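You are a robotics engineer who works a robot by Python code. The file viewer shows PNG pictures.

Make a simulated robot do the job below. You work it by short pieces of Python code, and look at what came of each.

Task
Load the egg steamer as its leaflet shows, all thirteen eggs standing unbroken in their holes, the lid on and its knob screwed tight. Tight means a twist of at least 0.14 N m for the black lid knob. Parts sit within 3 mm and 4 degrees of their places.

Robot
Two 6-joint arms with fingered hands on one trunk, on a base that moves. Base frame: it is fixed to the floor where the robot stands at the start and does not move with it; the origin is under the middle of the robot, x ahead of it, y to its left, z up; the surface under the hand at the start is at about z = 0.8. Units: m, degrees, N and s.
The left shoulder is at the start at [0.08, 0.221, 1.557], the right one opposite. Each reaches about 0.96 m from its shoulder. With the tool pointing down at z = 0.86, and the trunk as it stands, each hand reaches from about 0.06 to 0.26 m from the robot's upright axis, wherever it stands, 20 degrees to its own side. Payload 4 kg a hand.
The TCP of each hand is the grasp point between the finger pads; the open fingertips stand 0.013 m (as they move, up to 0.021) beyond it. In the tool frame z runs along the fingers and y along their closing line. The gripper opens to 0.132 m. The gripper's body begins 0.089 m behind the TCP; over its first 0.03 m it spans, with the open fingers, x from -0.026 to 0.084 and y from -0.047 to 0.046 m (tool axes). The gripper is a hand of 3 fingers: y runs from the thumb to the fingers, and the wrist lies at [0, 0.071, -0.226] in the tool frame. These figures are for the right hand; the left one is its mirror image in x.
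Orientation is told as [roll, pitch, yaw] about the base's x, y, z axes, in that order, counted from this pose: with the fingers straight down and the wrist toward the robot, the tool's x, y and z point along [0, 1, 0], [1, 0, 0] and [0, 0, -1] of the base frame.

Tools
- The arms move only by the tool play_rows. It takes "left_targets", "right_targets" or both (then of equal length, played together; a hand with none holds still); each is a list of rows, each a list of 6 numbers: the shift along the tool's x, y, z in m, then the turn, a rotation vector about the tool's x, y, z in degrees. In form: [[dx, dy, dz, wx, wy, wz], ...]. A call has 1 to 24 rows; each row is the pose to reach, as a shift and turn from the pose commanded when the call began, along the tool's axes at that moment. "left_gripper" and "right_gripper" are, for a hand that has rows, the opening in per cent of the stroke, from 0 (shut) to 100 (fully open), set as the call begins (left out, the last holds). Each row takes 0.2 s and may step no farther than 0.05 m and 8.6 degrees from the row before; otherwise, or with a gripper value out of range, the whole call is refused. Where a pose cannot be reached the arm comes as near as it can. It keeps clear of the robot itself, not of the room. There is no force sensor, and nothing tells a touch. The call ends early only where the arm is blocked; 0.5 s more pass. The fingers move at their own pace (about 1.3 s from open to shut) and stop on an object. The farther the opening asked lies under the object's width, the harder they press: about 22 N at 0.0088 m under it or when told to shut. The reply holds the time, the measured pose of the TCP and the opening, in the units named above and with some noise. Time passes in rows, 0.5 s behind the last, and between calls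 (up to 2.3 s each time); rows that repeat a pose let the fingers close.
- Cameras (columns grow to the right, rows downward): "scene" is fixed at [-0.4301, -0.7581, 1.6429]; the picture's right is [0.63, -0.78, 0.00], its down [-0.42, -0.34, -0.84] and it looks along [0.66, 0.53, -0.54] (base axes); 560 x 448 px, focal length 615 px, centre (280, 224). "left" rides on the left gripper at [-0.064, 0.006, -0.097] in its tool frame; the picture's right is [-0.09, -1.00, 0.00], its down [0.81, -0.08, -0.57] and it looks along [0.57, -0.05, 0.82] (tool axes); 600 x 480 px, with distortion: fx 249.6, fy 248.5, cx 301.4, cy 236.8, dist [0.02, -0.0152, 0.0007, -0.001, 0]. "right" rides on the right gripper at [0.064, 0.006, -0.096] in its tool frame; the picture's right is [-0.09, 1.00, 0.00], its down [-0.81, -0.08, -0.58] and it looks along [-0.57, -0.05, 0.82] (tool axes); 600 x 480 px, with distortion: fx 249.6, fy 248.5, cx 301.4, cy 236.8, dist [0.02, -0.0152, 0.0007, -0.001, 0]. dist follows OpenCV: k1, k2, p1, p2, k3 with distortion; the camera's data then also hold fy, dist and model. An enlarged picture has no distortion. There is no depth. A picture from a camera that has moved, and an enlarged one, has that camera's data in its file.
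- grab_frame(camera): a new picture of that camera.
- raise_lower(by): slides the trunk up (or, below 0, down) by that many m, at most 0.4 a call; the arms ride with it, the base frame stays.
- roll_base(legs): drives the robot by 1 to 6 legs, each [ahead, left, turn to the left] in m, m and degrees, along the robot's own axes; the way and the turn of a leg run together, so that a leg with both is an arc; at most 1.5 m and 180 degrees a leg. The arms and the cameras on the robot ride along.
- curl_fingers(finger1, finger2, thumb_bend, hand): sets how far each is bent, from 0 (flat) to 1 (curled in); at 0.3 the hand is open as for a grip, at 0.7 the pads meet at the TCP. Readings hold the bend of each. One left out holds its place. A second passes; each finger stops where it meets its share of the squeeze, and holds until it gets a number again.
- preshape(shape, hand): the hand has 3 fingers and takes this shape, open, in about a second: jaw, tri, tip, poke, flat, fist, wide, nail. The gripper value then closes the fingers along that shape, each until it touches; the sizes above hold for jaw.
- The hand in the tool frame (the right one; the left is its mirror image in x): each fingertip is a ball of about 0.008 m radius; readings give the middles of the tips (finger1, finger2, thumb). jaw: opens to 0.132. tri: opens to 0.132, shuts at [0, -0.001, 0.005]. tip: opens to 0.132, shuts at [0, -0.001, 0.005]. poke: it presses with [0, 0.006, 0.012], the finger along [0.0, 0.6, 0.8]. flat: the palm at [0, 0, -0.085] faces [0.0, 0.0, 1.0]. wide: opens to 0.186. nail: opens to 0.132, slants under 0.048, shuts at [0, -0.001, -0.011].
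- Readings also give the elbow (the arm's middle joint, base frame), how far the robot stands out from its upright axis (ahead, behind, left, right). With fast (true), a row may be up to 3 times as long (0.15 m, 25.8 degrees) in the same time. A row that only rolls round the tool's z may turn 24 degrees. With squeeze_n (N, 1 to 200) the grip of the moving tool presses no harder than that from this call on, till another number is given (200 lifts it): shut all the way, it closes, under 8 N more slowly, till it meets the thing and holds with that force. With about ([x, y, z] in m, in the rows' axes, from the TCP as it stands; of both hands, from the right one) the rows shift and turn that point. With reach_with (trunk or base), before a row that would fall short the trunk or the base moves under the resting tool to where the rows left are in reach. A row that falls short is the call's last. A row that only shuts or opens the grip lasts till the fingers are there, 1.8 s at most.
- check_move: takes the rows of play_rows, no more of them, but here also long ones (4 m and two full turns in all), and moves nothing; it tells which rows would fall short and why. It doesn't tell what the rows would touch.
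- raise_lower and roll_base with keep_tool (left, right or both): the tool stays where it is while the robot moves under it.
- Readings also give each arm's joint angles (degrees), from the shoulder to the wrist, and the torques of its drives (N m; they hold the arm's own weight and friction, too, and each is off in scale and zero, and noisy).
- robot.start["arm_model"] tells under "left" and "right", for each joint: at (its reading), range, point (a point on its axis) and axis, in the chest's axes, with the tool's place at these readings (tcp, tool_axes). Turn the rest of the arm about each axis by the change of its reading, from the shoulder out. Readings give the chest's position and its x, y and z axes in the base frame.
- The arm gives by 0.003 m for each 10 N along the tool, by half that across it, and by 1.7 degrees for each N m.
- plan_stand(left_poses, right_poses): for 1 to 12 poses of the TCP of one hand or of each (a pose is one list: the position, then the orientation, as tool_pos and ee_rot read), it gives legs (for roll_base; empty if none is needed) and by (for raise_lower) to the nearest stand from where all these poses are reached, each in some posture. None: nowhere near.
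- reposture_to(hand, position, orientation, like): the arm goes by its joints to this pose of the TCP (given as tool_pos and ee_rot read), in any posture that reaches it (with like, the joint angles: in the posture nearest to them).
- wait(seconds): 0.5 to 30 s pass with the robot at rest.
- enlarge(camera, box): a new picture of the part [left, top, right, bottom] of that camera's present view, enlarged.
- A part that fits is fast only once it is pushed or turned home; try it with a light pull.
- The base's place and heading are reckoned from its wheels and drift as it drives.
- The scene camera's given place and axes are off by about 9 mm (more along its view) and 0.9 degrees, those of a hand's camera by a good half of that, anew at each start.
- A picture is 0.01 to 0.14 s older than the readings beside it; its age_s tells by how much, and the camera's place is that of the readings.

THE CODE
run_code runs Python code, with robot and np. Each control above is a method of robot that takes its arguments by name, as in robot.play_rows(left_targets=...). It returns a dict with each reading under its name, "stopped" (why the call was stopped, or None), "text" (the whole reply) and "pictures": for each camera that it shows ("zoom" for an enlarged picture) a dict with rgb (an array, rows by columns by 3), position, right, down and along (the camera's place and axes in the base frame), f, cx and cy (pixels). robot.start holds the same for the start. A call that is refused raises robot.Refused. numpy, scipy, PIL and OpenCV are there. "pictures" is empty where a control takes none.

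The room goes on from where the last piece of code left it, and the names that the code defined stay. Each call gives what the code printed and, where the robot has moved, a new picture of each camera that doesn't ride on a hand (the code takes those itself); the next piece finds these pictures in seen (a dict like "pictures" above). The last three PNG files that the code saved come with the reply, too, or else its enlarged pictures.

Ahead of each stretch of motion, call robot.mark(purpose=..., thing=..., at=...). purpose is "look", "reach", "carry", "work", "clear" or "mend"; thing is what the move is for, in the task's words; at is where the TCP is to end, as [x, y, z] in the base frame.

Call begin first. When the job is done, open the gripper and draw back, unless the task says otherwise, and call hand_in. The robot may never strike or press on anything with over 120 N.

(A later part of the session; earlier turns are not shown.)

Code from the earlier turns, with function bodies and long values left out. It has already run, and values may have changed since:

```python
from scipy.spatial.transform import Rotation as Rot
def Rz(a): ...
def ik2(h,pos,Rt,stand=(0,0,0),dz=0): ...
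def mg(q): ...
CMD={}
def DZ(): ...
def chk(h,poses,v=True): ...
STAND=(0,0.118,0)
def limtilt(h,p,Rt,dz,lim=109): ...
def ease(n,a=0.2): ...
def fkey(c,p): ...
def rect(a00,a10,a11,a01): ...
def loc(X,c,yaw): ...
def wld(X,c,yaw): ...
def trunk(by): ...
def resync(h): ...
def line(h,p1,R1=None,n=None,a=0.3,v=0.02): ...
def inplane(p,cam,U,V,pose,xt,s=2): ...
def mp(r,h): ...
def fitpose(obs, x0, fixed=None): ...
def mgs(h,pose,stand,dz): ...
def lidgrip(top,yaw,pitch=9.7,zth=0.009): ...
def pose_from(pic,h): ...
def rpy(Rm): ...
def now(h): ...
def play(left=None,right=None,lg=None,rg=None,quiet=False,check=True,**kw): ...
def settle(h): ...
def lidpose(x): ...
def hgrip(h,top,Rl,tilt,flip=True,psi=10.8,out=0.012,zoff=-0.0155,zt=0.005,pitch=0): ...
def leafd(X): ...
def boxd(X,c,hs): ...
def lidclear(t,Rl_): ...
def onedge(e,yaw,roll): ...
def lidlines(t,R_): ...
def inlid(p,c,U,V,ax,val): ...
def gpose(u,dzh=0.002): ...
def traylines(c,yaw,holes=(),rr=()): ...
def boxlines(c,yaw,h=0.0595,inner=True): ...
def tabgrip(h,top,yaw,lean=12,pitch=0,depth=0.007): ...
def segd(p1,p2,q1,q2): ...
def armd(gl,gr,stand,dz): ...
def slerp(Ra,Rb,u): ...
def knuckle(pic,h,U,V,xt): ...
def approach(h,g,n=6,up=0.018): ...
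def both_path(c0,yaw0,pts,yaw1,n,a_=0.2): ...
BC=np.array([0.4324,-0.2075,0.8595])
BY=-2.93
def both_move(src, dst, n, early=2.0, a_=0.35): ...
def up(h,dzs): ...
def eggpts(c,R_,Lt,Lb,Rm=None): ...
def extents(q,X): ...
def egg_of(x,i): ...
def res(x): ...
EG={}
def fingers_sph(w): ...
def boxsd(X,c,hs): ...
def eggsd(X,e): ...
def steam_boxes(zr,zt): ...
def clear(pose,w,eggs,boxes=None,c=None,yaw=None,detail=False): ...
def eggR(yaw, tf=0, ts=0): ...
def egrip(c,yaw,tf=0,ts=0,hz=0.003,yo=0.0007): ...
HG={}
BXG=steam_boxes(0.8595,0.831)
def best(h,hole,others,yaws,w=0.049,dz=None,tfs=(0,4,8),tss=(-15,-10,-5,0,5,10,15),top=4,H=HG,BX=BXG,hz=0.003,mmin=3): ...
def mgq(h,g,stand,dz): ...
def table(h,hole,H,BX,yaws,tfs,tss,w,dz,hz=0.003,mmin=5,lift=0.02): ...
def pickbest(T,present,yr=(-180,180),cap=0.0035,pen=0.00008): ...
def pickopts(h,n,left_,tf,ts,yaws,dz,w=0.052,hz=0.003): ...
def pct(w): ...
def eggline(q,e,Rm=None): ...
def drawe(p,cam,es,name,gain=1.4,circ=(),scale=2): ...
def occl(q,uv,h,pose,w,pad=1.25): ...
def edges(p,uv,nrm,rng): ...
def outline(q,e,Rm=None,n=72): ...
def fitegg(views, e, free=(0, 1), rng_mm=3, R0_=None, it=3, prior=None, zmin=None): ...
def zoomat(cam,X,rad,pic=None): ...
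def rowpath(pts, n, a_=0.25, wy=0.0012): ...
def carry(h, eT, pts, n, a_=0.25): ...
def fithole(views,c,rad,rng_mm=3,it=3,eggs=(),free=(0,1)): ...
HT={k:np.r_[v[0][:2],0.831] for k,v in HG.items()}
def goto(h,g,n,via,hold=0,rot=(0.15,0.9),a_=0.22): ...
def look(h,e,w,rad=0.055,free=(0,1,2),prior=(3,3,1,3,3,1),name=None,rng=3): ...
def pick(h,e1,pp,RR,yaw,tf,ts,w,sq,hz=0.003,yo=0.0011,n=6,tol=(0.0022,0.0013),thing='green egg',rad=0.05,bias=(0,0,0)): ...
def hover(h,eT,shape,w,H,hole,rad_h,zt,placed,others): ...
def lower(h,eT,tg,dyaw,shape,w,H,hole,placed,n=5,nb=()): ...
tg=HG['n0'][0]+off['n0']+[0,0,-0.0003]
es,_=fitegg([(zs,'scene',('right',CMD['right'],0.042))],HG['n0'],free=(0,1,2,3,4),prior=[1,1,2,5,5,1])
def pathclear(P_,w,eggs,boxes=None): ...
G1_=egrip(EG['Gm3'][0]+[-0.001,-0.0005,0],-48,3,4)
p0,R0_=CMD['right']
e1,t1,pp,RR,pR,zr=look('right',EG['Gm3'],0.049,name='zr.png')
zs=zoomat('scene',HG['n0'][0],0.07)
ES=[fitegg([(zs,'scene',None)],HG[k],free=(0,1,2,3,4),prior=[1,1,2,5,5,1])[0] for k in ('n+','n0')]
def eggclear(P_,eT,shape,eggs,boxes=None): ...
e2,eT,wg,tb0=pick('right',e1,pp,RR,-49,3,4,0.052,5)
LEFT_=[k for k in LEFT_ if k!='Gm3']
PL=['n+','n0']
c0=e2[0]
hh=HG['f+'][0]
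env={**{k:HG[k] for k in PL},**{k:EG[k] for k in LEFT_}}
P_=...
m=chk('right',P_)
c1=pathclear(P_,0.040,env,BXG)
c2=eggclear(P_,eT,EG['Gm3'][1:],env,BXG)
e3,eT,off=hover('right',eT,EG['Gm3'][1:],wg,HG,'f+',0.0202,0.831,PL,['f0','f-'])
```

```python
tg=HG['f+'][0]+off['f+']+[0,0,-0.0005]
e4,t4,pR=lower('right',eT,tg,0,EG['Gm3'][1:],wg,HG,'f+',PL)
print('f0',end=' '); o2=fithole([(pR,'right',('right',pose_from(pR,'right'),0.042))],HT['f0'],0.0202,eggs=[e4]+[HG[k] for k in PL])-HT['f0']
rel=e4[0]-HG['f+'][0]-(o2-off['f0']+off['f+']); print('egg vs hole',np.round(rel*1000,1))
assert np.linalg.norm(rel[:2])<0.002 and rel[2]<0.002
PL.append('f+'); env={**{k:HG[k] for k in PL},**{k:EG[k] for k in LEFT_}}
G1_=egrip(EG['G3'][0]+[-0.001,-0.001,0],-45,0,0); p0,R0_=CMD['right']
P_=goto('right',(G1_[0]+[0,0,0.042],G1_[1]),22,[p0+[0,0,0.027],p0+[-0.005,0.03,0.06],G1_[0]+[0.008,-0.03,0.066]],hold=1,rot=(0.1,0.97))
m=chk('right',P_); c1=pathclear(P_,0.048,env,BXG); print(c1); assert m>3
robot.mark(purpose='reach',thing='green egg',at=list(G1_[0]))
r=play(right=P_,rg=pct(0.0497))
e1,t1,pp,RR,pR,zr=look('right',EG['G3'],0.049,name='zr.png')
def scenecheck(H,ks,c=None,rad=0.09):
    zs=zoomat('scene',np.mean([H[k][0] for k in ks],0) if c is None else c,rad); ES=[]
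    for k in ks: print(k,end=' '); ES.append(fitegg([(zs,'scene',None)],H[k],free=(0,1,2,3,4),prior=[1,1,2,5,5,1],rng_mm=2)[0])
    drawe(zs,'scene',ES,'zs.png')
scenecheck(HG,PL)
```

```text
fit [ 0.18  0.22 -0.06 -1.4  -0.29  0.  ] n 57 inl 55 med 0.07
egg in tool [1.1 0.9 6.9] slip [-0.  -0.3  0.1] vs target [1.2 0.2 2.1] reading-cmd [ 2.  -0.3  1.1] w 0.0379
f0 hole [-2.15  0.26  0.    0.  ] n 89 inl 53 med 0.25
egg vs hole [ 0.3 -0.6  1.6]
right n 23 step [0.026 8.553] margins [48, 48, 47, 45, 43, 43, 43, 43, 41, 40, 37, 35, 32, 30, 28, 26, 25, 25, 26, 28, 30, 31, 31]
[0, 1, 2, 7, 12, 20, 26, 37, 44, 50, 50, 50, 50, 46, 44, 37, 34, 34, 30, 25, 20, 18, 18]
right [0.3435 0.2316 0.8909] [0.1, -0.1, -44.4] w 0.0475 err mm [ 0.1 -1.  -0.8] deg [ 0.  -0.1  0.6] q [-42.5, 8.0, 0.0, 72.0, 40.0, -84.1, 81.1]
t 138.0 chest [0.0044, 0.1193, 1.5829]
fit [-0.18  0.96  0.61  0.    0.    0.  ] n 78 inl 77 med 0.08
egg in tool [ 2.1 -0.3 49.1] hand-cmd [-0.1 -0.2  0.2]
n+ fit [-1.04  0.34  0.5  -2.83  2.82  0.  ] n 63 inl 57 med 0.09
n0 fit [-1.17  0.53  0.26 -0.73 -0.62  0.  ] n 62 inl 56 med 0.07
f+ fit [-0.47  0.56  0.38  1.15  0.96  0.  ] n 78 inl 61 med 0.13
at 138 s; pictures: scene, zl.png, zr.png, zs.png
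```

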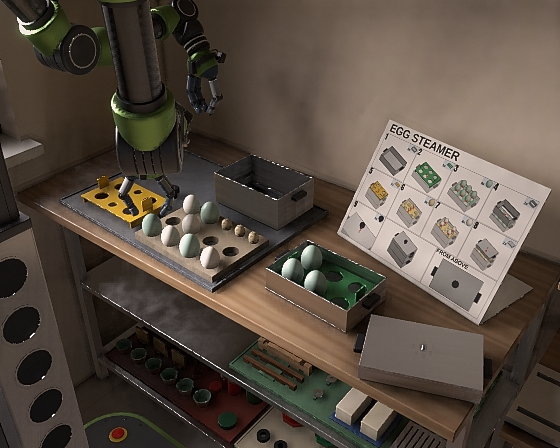

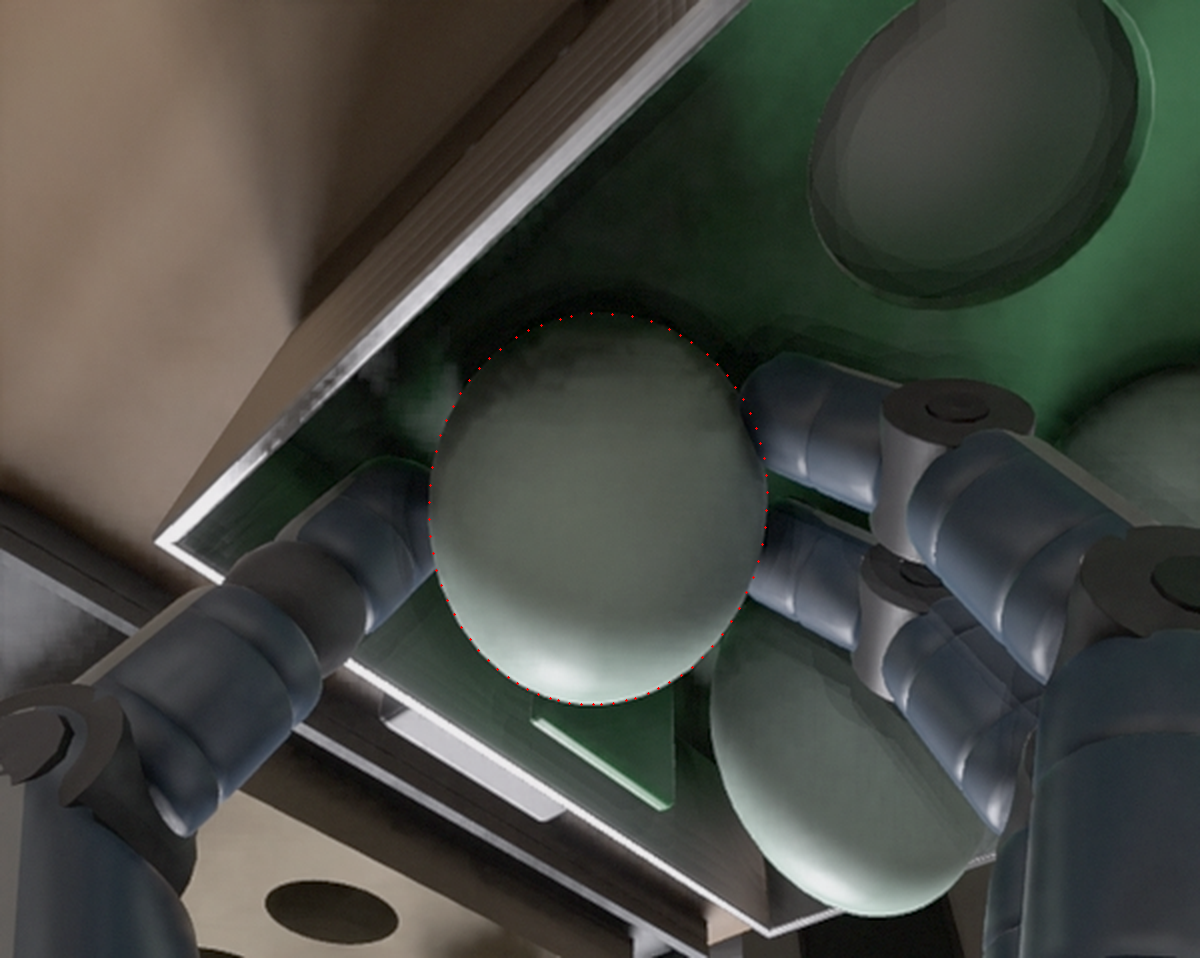

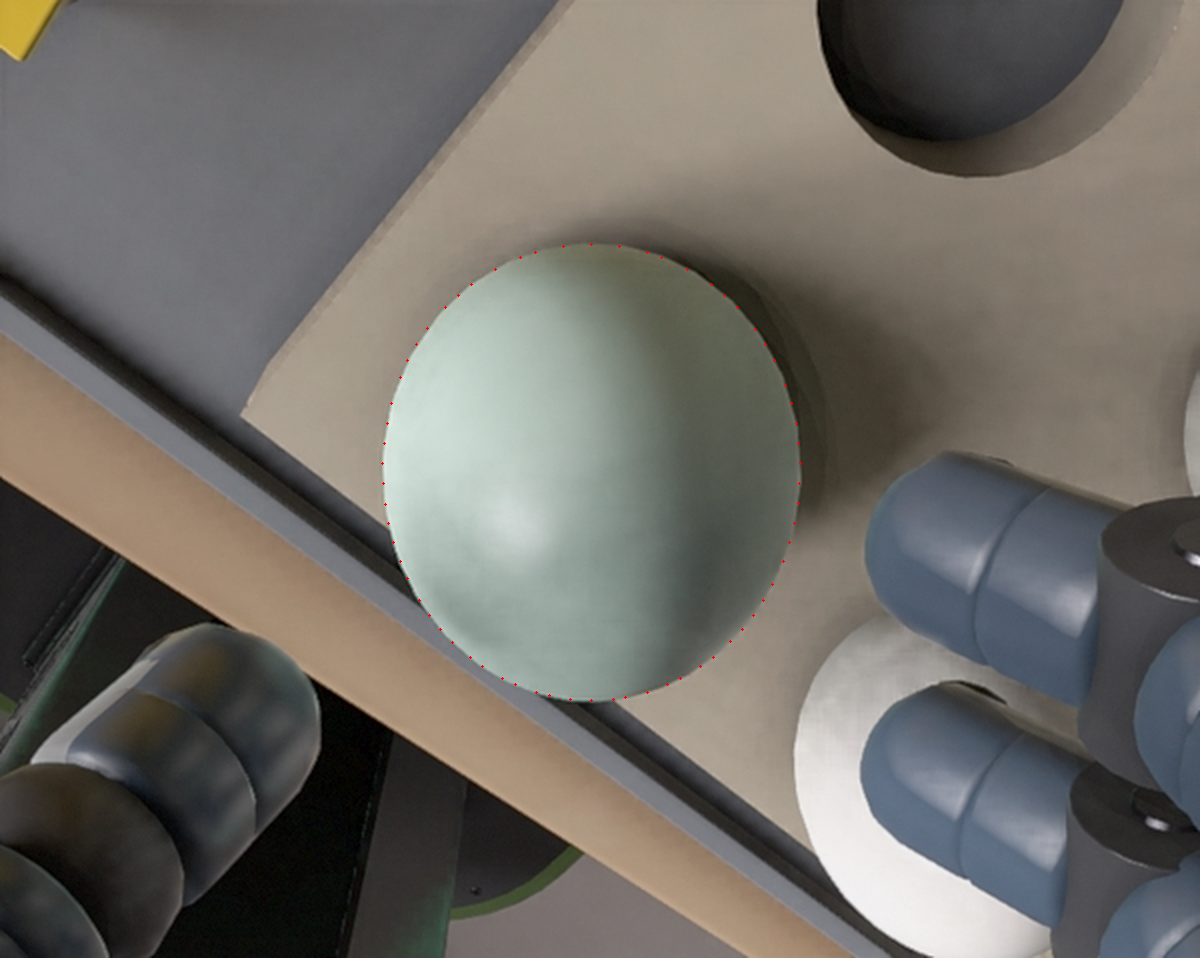

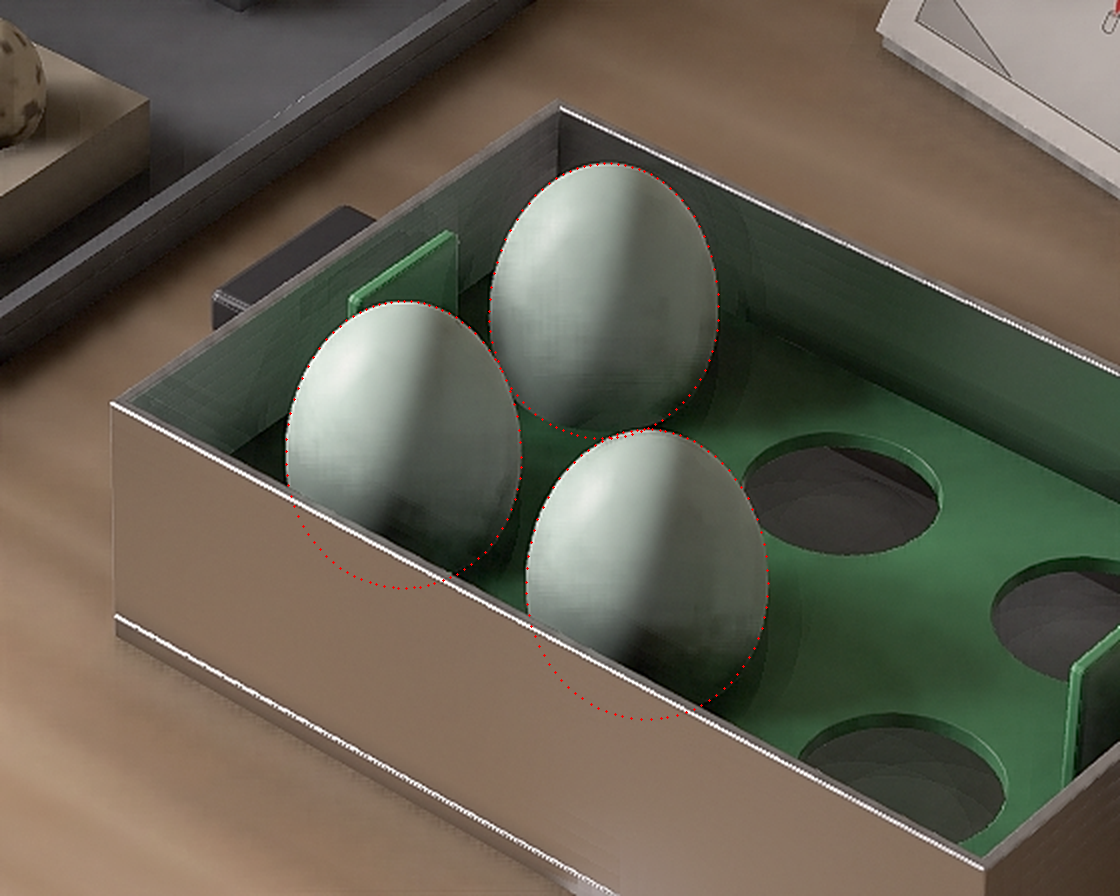

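```python
e2,eT,wg,tb0=pick('right',e1,pp,RR,-45,0,0,0.052,5)
assert 0.037<wg<0.043
LEFT_=[k for k in LEFT_ if k!='G3']
c0=e2[0]; hh=HG['f0'][0]; env={**{k:HG[k] for k in PL},**{k:EG[k] for k in LEFT_}}
P_=carry('right',eT,[np.r_[c0+[0,0,0.03],0],np.r_[c0+[0.012,-0.025,0.072],-3],np.r_[hh+[-0.03,0.16,0.08],-48],np.r_[hh+[0,0.018,0.07],-78],np.r_[hh+[0,0,0.045],-81],np.r_[hh+[0,0,0.02],-81]],22)
m=chk('right',P_); c1=pathclear(P_,0.040,env,BXG); c2=eggclear(P_,eT,EG['G3'][1:],env,BXG); print(c1,c2); assert m>3 and min(c1)>3 and min(c2)>5
robot.mark(purpose='carry',thing='green egg',at=list(hh+[0,0,0.0055]))
r=play(right=P_)
e3,eT,off=hover('right',eT,EG['G3'][1:],wg,HG,'f0',0.0202,0.831,PL,['f-'])
```

```text
fit [-0.21 -0.01  0.67  0.    0.    0.  ] n 68 inl 66 med 0.12
egg in tool [-0.   0.4  6.5] hand-cmd [ 0.3 -0.5 -0.3]
off [-0.  -0.7 -1. ] w 0.0484
fit [-0.25 -0.21 -0.78  1.75 -2.61  0.  ] n 68 inl 65 med 0.04
grip w 0.0401 [[0.0121, 0.0278, 0.0059], [-0.0116, 0.0292, 0.0047], [0.0001, -0.0277, 0.0045]]
fit [ 0.05 -0.44 -0.53  2.84 -1.81  0.  ] n 59 inl 57 med 0.03
egg in tool [-0.4  1.   7. ] hand-cmd [-0.2  0.3 -0. ]
right n 22 step [0.034 7.124] margins [37, 36, 34, 30, 27, 26, 25, 25, 25, 25, 26, 26, 26, 27, 29, 31, 33, 35, 37, 40, 41, 41]
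[11, 14, 20, 30, 43, 43, 48, 50, 50, 50, 50, 50, 50, 50, 41, 42, 35, 34, 27, 18, 14, 12] [22, 23, 27, 31, 34, 28, 31, 39, 46, 50, 50, 50, 50, 45, 33, 18, 18, 28, 26, 17, 15, 14]
right [ 0.4643 -0.2108  0.8735] [0.0, 0.0, -126.1] w 0.0394 err mm [-1.  -2.3  0.5] deg [-0.  -0.1 -0.1] q [25.8, 2.1, 0.0, 75.9, 41.2, -74.3, 89.9]
t 146.2 chest [0.0047, 0.1192, 1.5809]
fit [ 0.16 -0.34 -0.31 -0.66 -2.96  0.  ] n 57 inl 54 med 0.06
egg in tool [-0.1  1.2  7.3] hand-cmd [-0.3 -1.7  0.3]
f0 hole [-1.89  0.32  0.    0.  ] n 31 inl 26 med 0.06
f- hole [-1.98  0.34  0.    0.  ] n 90 inl 50 med 0.17
at 146 s; pictures: scene, zg.png, zr.png
```

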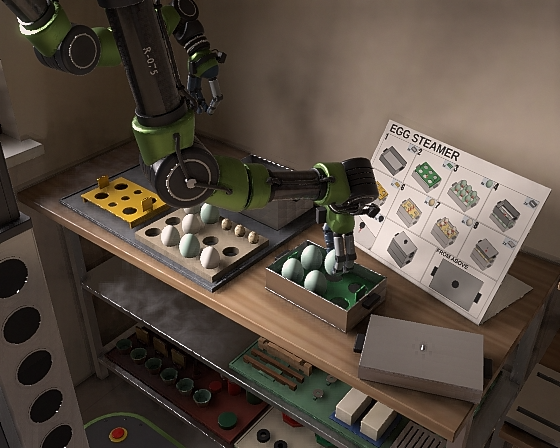

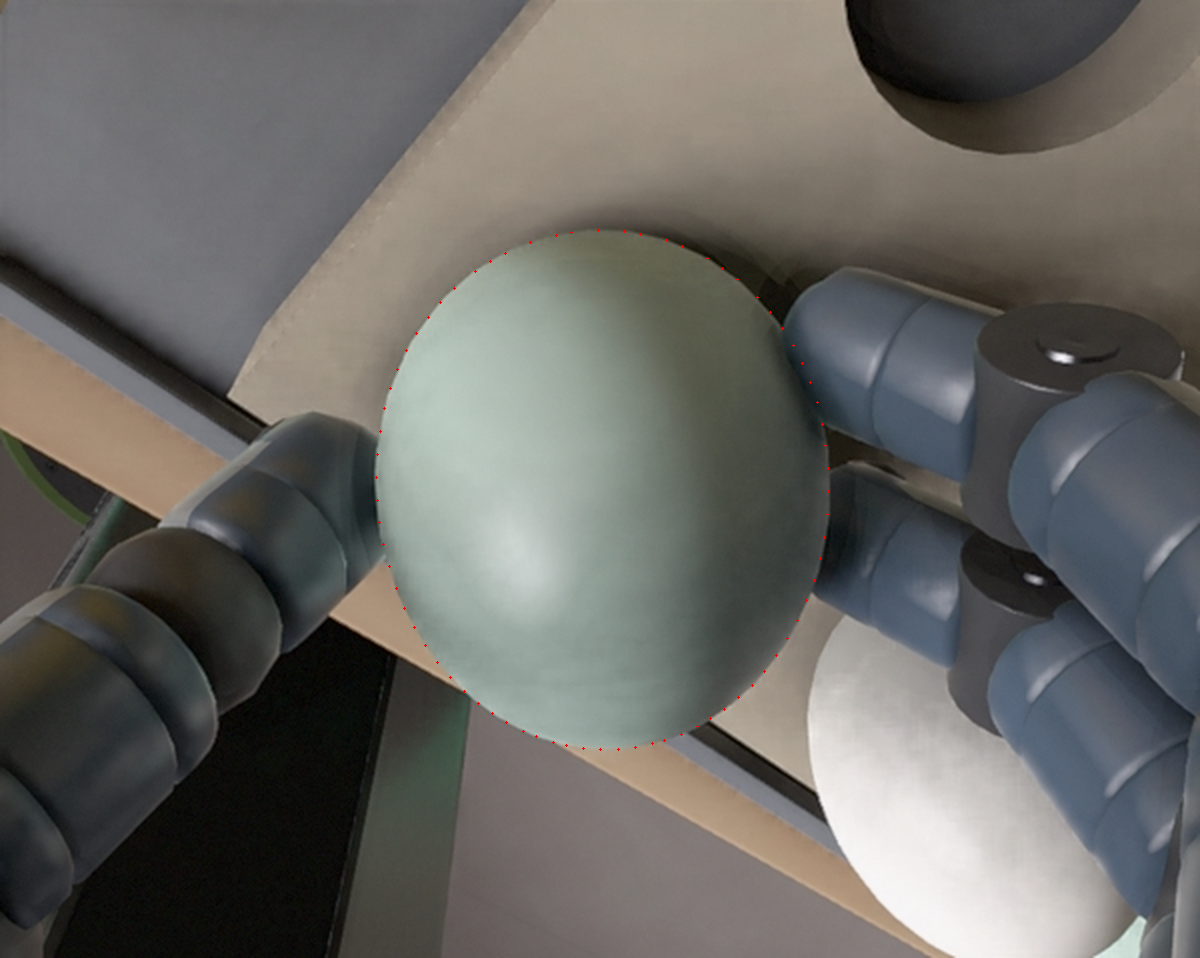

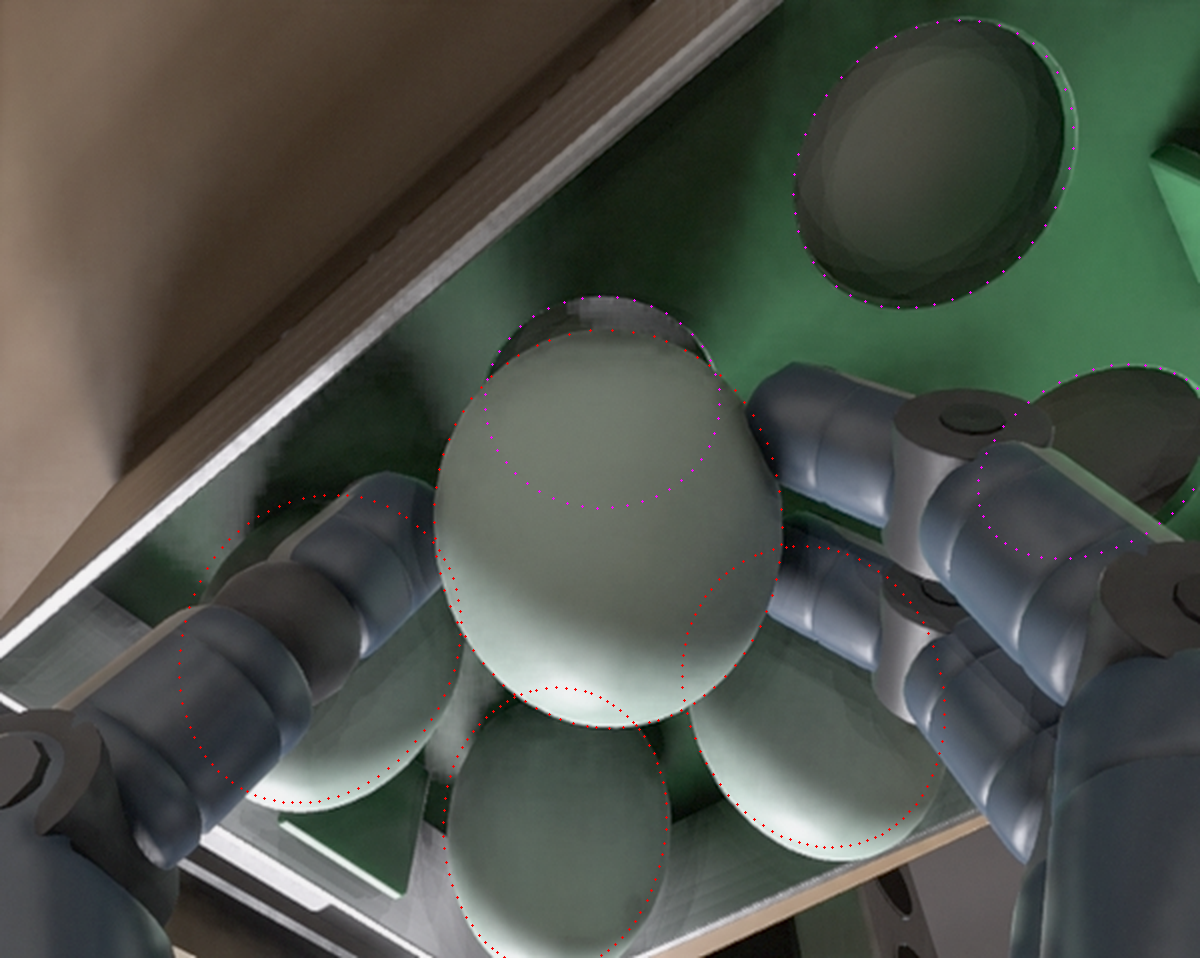

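```python
tg=HG['f0'][0]+off['f0']+[-0.0004,0,-0.001]
e4,t4,pR=lower('right',eT,tg,0,EG['G3'][1:],wg,HG,'f0',PL)
print('f-',end=' '); o2=fithole([(pR,'right',('right',pose_from(pR,'right'),0.042))],HT['f-'],0.0202,eggs=[e4]+[HG[k] for k in PL])-HT['f-']
rel=e4[0]-HG['f0'][0]-(o2-off['f-']+off['f0']); print('egg vs hole',np.round(rel*1000,1))
pickopts('right','G1',LEFT_,3,-12,(-55,-47,-40,-30,-20,-10),0.025); pickopts('right','Gf',LEFT_,3,-12,(-55,-47,-40,133),0.025)
pickopts('right','G1',LEFT_,0,8,(100,110,120,133,140),0.025); pickopts('right','Gf',LEFT_,0,8,(110,120,133,140),0.025)
for yaw in range(-50,50,10):
    print(yaw,[ (lambda o: round(mg(o[0])) if o else None)(ik2('right',*egrip([x,y,0.915],yaw,3,-12),STAND,0.025)) for x,y in ((0.34,0.1),(0.40,0.0),(0.47,0.1),(0.47,-0.05),(0.40,-0.15),(0.40,-0.27),(0.47,-0.27))])
```

```text
fit [ 0.18 -0.11  0.76 -0.25 -1.81  0.  ] n 56 inl 56 med 0.05
egg in tool [0.1 1.2 6.5] slip [ 0.2 -0.  -0.8] vs target [0.2 0.3 1.2] reading-cmd [-0.1 -0.7  0.2] w 0.0395
f- hole [-2.65  1.15  0.    0.  ] n 90 inl 62 med 0.15
egg vs hole [ 0.5 -0.5  0.2]
G1  [-55 c-1 m29 j2 -10] [-47 c4 m22 j2 -8] [-40 c9 m17 j2 -7] [-30 c17 m10 j2 -4] [-20 c24 m4 j2 -2] [-10 c30 m-1 j2 1]
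Gf  [-55 c3 m30 j2 13] [-47 c8 m24 j2 16] [-40 c11 m20 j2 18] [133 .]
G1  [100 c-2 m7 j2 -2] [110 c-1 m13 j2 -4] [120 c2 m19 j2 -6] [133 c8 m28 j2 -9] [140 c11 m33 j2 -10]
Gf  [110 c-1 m20 j2 19] [120 c2 m26 j2 16] [133 c4 m35 j2 13] [140 c-0 m39 j2 12]
-50 [25, 11, 21, 7, -3, -9, -3]
-40 [18, 5, 15, 2, -7, -11, -6]
-30 [11, 0, 10, -2, -10, -12, -7]
-20 [5, -4, 5, -5, -12, -12, -7]
-10 [0, -8, 1, -8, -14, -12, -6]
0 [-5, -11, -2, -9, -14, -10, -5]
10 [-8, -12, -4, -10, -13, -8, -3]
20 [-11, -13, -5, -10, -12, -5, -1]
30 [-13, -13, -5, -9, -9, -2, 2]
40 [-14, -12, -4, -7, -7, 2, 5]
at 148 s; pictures: scene, zl.png
```

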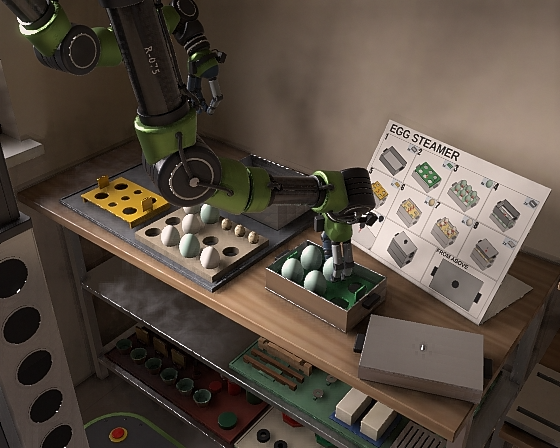

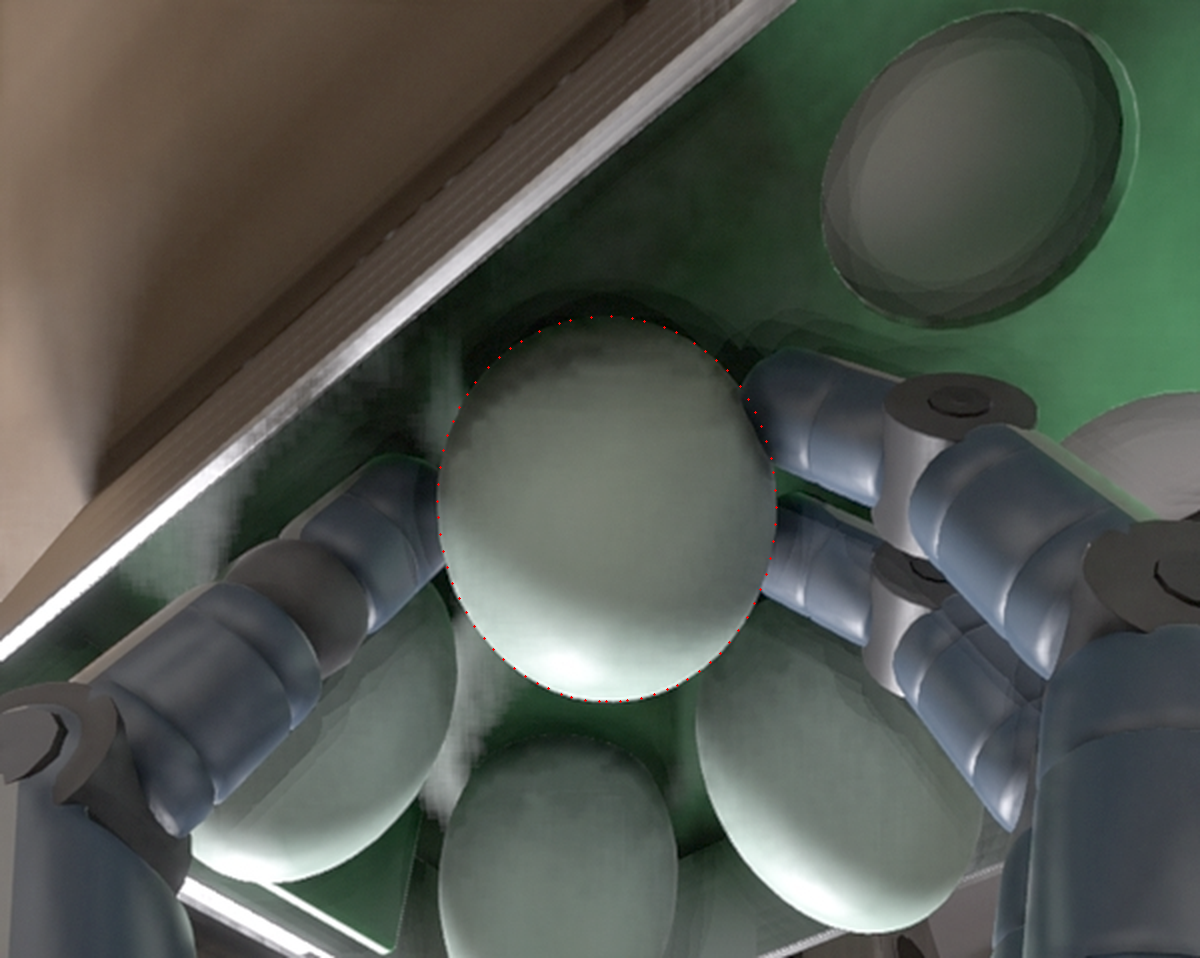

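```python
PL.append('f0'); env={**{k:HG[k] for k in PL},**{k:EG[k] for k in LEFT_}}
G1_=egrip(EG['Gf'][0]+[-0.001,-0.0005,0],-42,3,-11); p0,R0_=CMD['right']
P_=goto('right',(G1_[0]+[0,0,0.042],G1_[1]),23,[p0+[0,0,0.027],p0+[0,0.025,0.06],G1_[0]+[0,-0.03,0.064]],hold=1,rot=(0.08,0.99))
m=chk('right',P_); c1=pathclear(P_,0.048,env,BXG); print(c1); assert m>3
robot.mark(purpose='reach',thing='green egg',at=list(G1_[0]))
r=play(right=P_,rg=pct(0.0497))
e1,t1,pp,RR,pR,zr=look('right',EG['Gf'],0.049,name='zr.png')
scenecheck(HG,PL)
```

```text
right n 24 step [0.024 7.724] margins [44, 43, 42, 41, 39, 37, 37, 36, 35, 34, 32, 30, 28, 26, 24, 22, 21, 20, 20, 21, 23, 24, 26, 26]
[1, 1, 2, 6, 12, 19, 20, 27, 21, 21, 32, 41, 50, 50, 50, 45, 47, 46, 38, 33, 27, 22, 18, 15]
right [0.4669 0.1624 0.8907] [11.0, 3.2, -42.2] w 0.0482 err mm [-1.2  1.1 -1. ] deg [ 0.1  0.1 -0.2] q [-23.1, 14.2, 0.0, 62.1, 42.9, -88.7, 55.6]
t 154.2 chest [0.0064, 0.1193, 1.5811]
fit [-0.6  -0.25 -0.01  0.    0.    0.  ] n 74 inl 72 med 0.08
egg in tool [-8.3  5.3 47.7] hand-cmd [-1.2  1.6 -0.9]
n+ fit [-2.04  0.13  0.87 -3.41  4.4   0.  ] n 63 inl 56 med 0.12
n0 fit [-1.43  0.86  0.18 -0.72 -1.26  0.  ] n 63 inl 55 med 0.08
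f+ fit [-1.02  0.51  0.19 -0.36  2.74  0.  ] n 77 inl 63 med 0.14
f0 fit [-0.01  1.46  0.28  4.31 -3.14  0.  ] n 78 inl 59 med 0.12
at 154 s; pictures: scene, zr.png, zs.png
```

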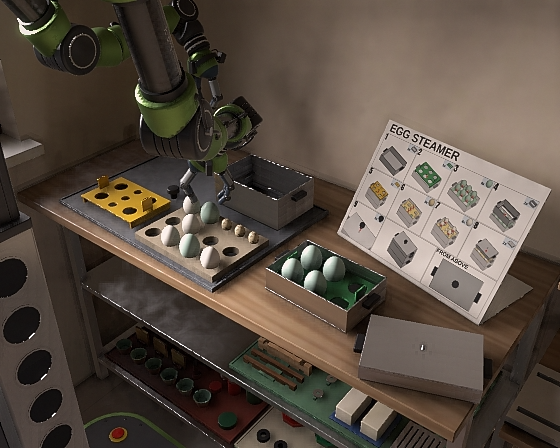

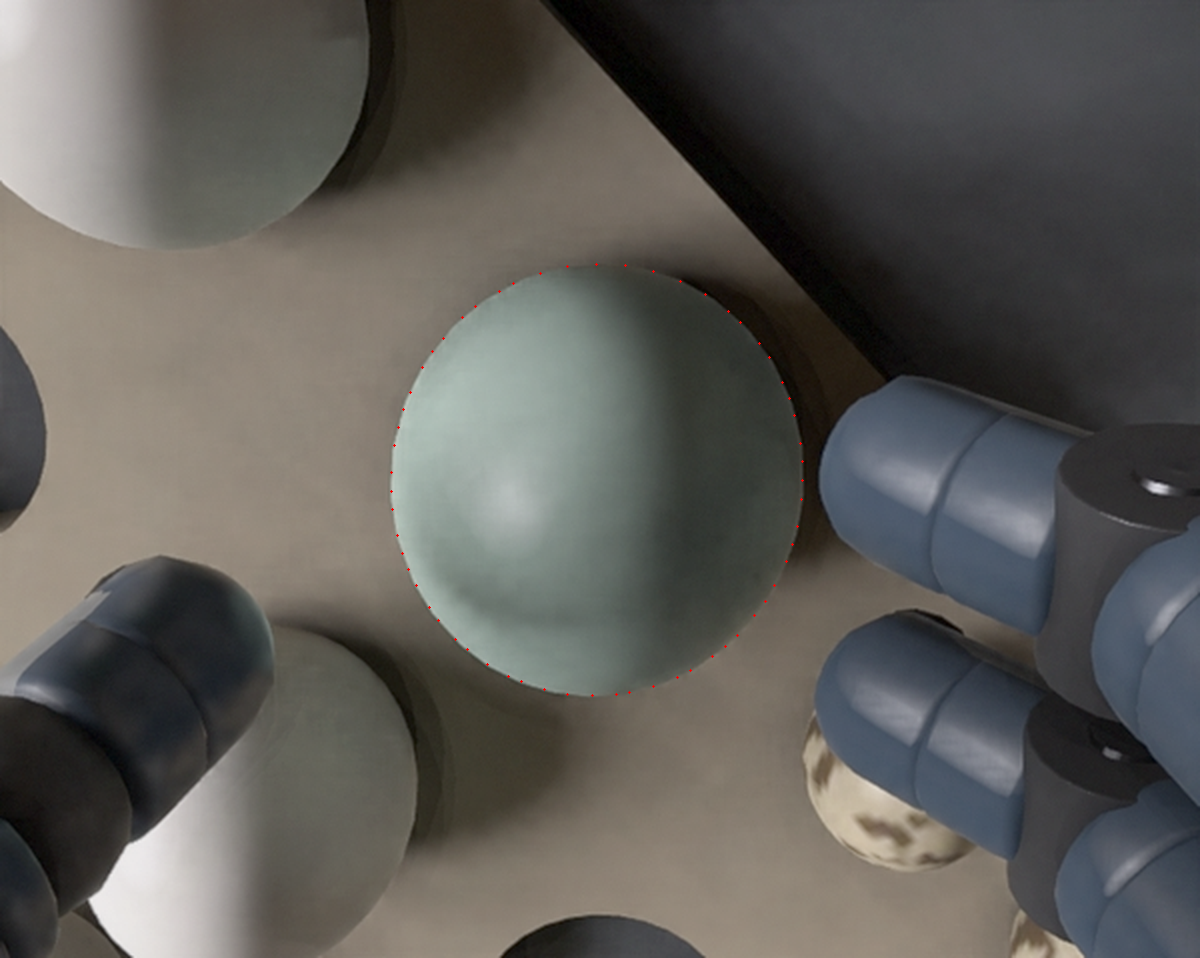

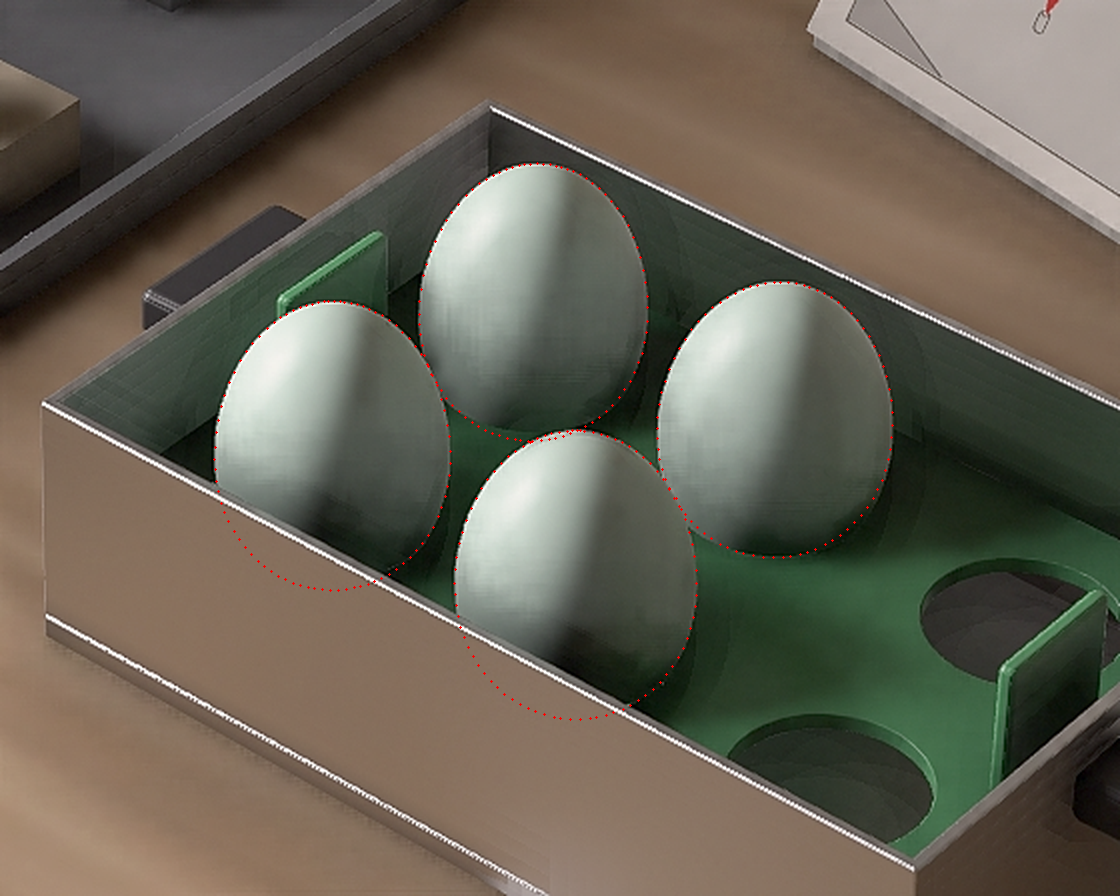

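```python
e2,eT,wg,tb0=pick('right',e1,pp,RR,-42,3,-11,0.0535,5)
assert 0.037<wg<0.043
LEFT_=[k for k in LEFT_ if k!='Gf']
c0=e2[0]; hh=HG['n-'][0]; env={**{k:HG[k] for k in PL},**{k:EG[k] for k in LEFT_}}
def soft_tilt(h,P_,eT,lim=110):
    rv=[]
    for p,Rm in P_:
        c=p+Rm@eT; R2=Rm
        for _ in range(2): R2=limtilt(h,c-R2@eT,R2,DZ(),lim)
        rv.append(Rot.from_matrix(R2@Rm.T).as_rotvec())
    return [(p+Rm@eT-Rot.from_rotvec(v).as_matrix()@Rm@eT,Rot.from_rotvec(v).as_matrix()@Rm) for (p,Rm),v in zip(P_,rv)],np.round(np.degrees(np.linalg.norm(rv,axis=1)))
P0=carry('right',eT,[np.r_[c0+[0,0,0.025],0],np.r_[c0+[0,-0.03,0.058],4],np.r_[[0.46,-0.08,0.922],42],np.r_[hh+[0.008,0.03,0.074],80],np.r_[hh+[0,0,0.048],84],np.r_[hh+[0,0,0.02],84]],23)
P_,tl=soft_tilt('right',P0,eT,111); print(tl)
m=chk('right',P_); c1=pathclear(P_,0.040,env,BXG); c2=eggclear(P_,eT,EG['Gf'][1:],env,BXG); print(c1,c2); assert m>2 and min(c1)>3 and min(c2)>5
robot.mark(purpose='carry',thing='green egg',at=list(hh+[0,0,0.0055]))
r=play(right=P_)
e3,eT,off=hover('right',eT,EG['Gf'][1:],wg,HG,'n-',0.0202,0.831,PL,['f-'])
```

```text
fit [0.41 0.43 0.07 0.   0.   0.  ] n 72 inl 70 med 0.07
egg in tool [-0.1 -0.7  6.4] hand-cmd [ 1.6 -1.  -1.2]
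off [ 0.5 -1.9 -1.1] w 0.052
fit [ 0.02 -0.07 -0.19 -0.21 -0.99  0.  ] n 72 inl 71 med 0.03
fit [ 0.4  -0.54  0.11  0.    0.    0.  ] n 75 inl 71 med 0.08
egg in tool [-0.7  1.   7.1] hand-cmd [ 0.7 -0.5 -0.2]
off [-0.2 -0.2 -0.4]
grip w 0.0396 [[0.0124, 0.0281, 0.0062], [-0.0115, 0.0292, 0.0048], [0.0007, -0.0278, 0.0046]]
fit [ 0.08 -0.26 -0.39  0.34 -1.32  0.  ] n 54 inl 52 med 0.04
egg in tool [-1.   1.2  7.4] hand-cmd [ 0. -0. -0.]
[ 0.  0.  0.  0.  0.  0.  0.  3.  9. 14. 18. 21. 22. 22. 20. 17. 12.  7.  0.  0.  0.  0.  0.]
right n 23 step [ 0.031 10.487] margins [32, 31, 29, 25, 19, 13, 8, 4, 4, 4, 4, 4, 4, 4, 4, 4, 4, 4, 4, 7, 9, 11, 11]
[12, 15, 22, 29, 39, 50, 50, 50, 50, 50, 50, 50, 44, 30, 36, 31, 40, 38, 31, 22, 14, 10, 9] [20, 20, 23, 29, 28, 26, 34, 37, 38, 47, 50, 43, 32, 21, 24, 23, 16, 24, 29, 16, 9, 8, 7]
Traceback (most recent call last):
  File "code106", line 16, in <module>
    r=play(right=P_)
  File "code45", line 11, in play
    r=robot.play_rows(**a,**kw)
Refused: row 13 steps farther than a row can; nothing moved
at 158 s; pictures: scene, zg.png
```

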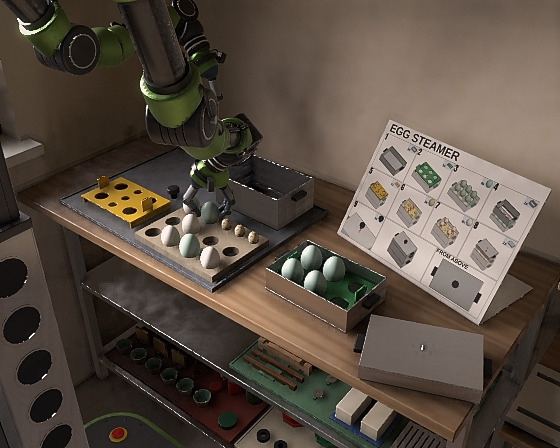

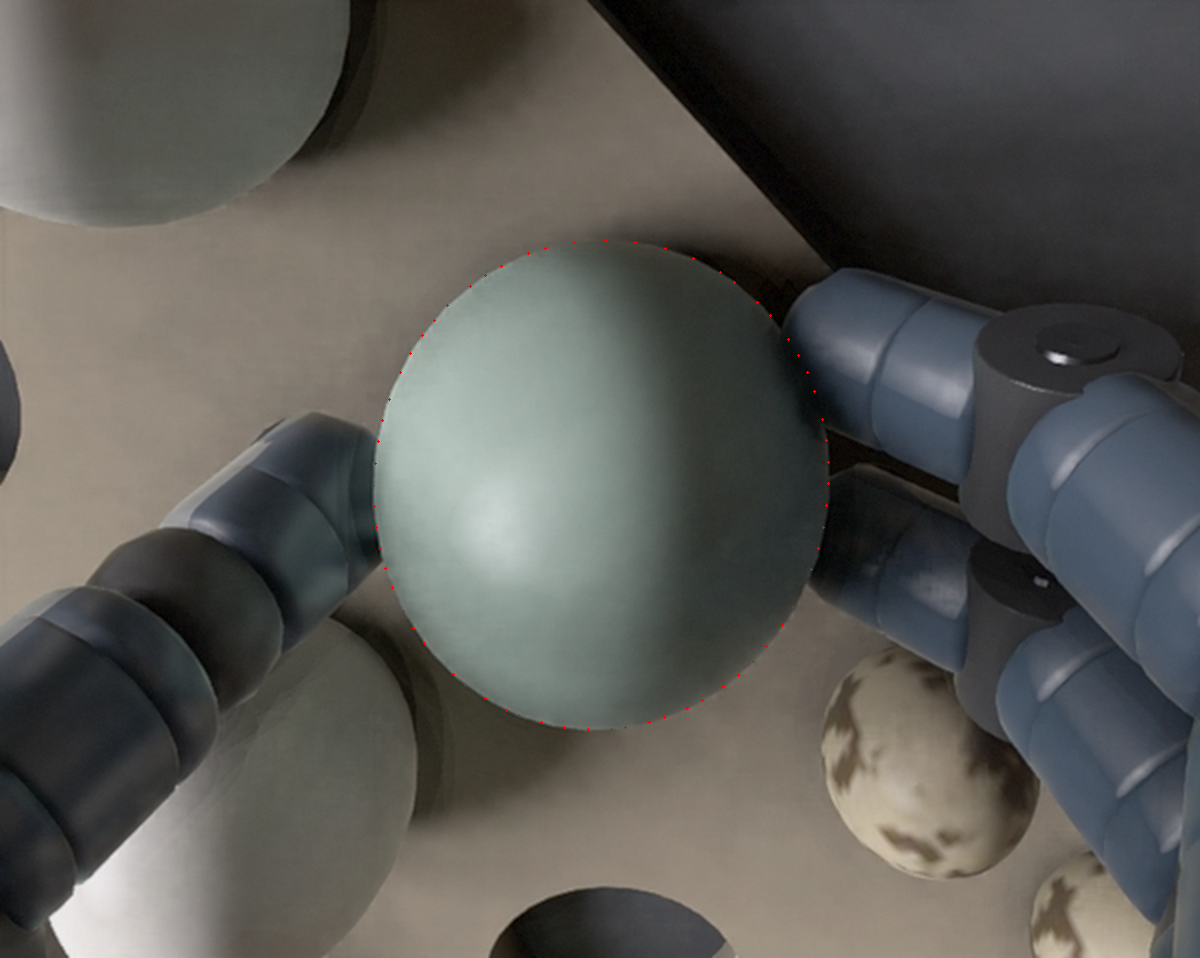

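```python
def resample(h,D,n,a_=0.2,wr=0.0042):
    D=[CMD[h]]+list(D); ds=[np.hypot(np.linalg.norm(q[0]-p[0]),wr*np.degrees(Rot.from_matrix(q[1]@p[1].T).magnitude())) for p,q in zip(D[:-1],D[1:])]
    al=np.r_[0,np.cumsum(np.array(ds)+1e-9)]; al/=al[-1]; out=[]
    for u in ease(n,a_):
        i=min(np.searchsorted(al,u),len(D)-1); i=max(i,1); t=np.clip((u-al[i-1])/(al[i]-al[i-1]),0,1); out.append((D[i-1][0]*(1-t)+D[i][0]*t,slerp(D[i-1][1],D[i][1],t)))
    return out
P0=carry('right',eT,[np.r_[c0+[0,0,0.025],0],np.r_[c0+[0,-0.03,0.058],4],np.r_[[0.46,-0.08,0.922],42],np.r_[hh+[0.008,0.03,0.074],80],np.r_[hh+[0,0,0.048],84],np.r_[hh+[0,0,0.02],84]],90)
D_,tl=soft_tilt('right',P0,eT,111); P_=resample('right',D_,24,0.2)
m=chk('right',P_); c1=pathclear(P_,0.040,env,BXG); c2=eggclear(P_,eT,EG['Gf'][1:],env,BXG); print(c1,c2); assert m>2 and min(c1)>3 and min(c2)>5
r=play(right=P_)
e3,eT,off=hover('right',eT,EG['Gf'][1:],wg,HG,'n-',0.0202,0.831,PL,['f-'])
```

```text
right n 24 step [0.031 7.363] margins [32, 30, 27, 21, 15, 9, 4, 4, 4, 4, 4, 4, 4, 4, 4, 4, 4, 4, 4, 4, 5, 9, 10, 11]
[13, 17, 26, 36, 47, 50, 50, 50, 50, 50, 50, 50, 46, 34, 29, 36, 32, 34, 41, 35, 28, 16, 10, 9] [20, 21, 27, 28, 26, 34, 35, 38, 43, 50, 50, 41, 35, 24, 21, 24, 28, 18, 19, 27, 24, 12, 8, 7]
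right [ 0.3937 -0.2688  0.8726] [11.0, 2.6, 42.0] w 0.0399 err mm [-3.2 -0.1 -0.9] deg [ 0.2  0.  -0.3] q [19.7, 10.3, 0.0, 64.3, -32.9, -103.7, -64.9]
t 163.5 chest [0.0051, 0.1175, 1.5819]
fit [-0.54 -0.18 -0.17  2.12  2.48  0.  ] n 55 inl 54 med 0.04
egg in tool [-0.8  0.7  7.6] hand-cmd [-3.6  0.7 -2.1]
n- hole [0. 0. 0. 0.] n 0 inl 0 med 0.00
f- hole [-3.7   2.13  0.    0.  ] n 21 inl 17 med 0.11
at 164 s; pictures: scene, zr.png
```

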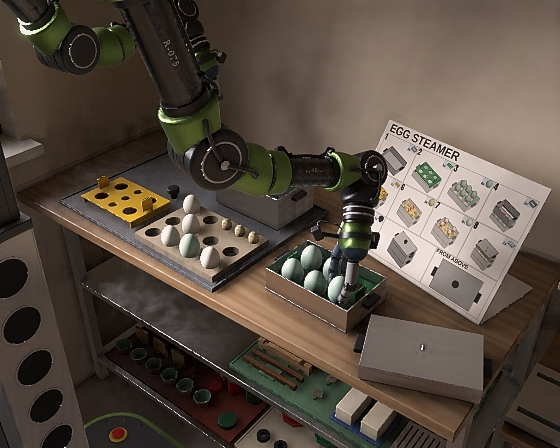

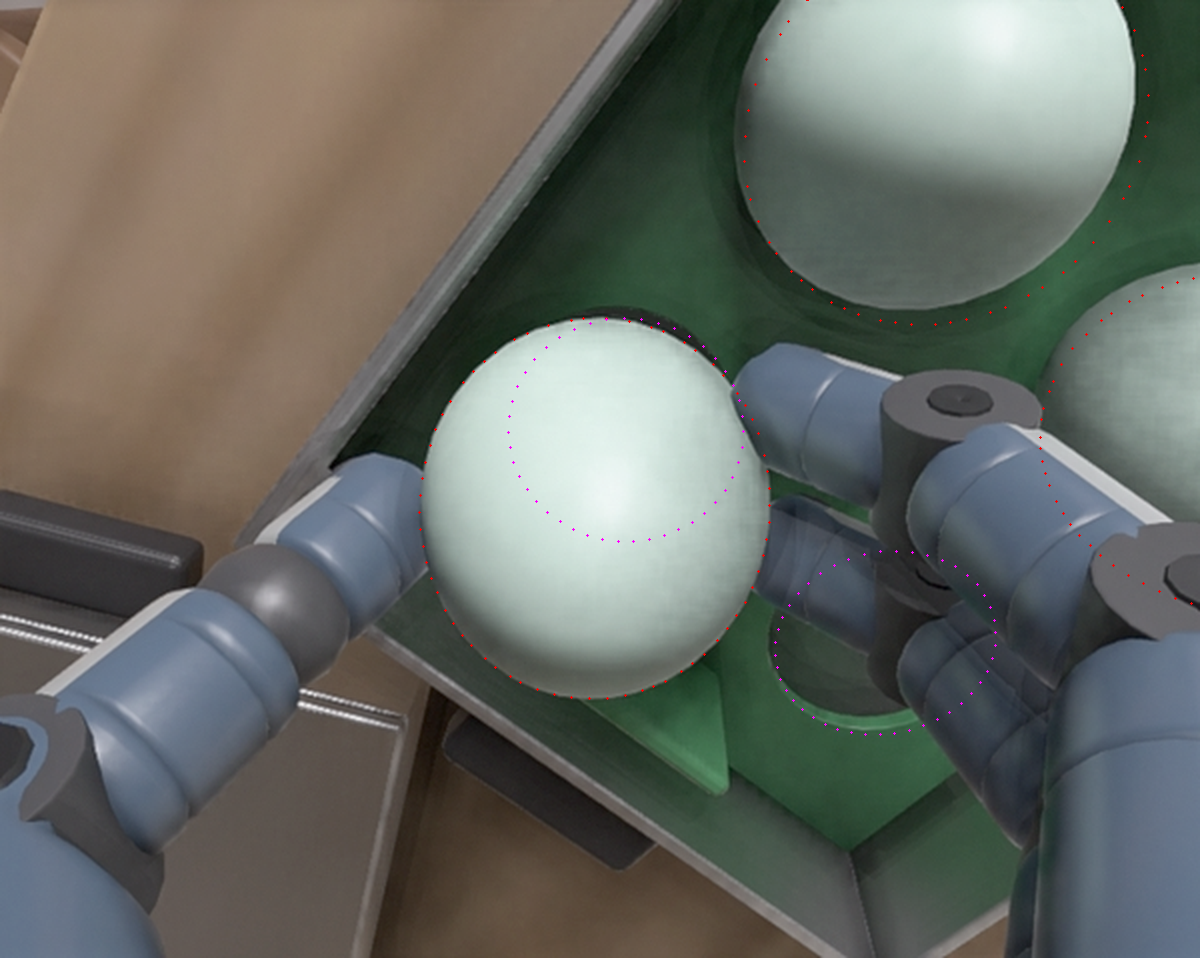

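```python
pR=robot.grab_frame(camera='right')['pictures']['right']; pp,RR=pose_from(pR,'right'); oc=('right',(pp,RR),0.042)
en0,x_=fitegg([(pR,'right',oc)],HG['n0'],free=(0,1,2),prior=[5,5,0.7,1,1,1]); o_=en0[0]-HG['n0'][0]
fitegg([(pR,'right',oc)],HG['f0'],free=(0,1,2),prior=[5,5,0.7,1,1,1]); fitegg([(pR,'right',oc)],HG['n+'],free=(0,1,2),prior=[5,5,0.7,1,1,1])
o_[2]=0; z_=zoomat('right',pp+[0,0,-0.015],0.06,pR)
hc=fithole([(z_,'right',oc)],HT['n-']+o_,0.0202,rng_mm=1.2,eggs=[e3]); print((hc-HT['n-'])*1000, (e3[0]-HG['n-'][0])*1000)
drawe(z_,'right',[e3,en0],'zr.png',circ=[(HT[k]+o_,0.0202) for k in ('n-','f-')])
```

```text
fit [-2.62  0.52  0.06  0.    0.    0.  ] n 78 inl 77 med 0.11
fit [-3.57 -0.13  1.69  0.    0.    0.  ] n 49 inl 44 med 0.13
fit [-3.   -0.73  2.43  0.    0.    0.  ] n 39 inl 37 med 0.17
hole [-0.05  0.01  0.    0.  ] n 17 inl 16 med 0.04
[-2.6791  0.5302  0.    ] [-4.1765  0.5738 17.6981]
at 164 s; pictures: zr.png
```

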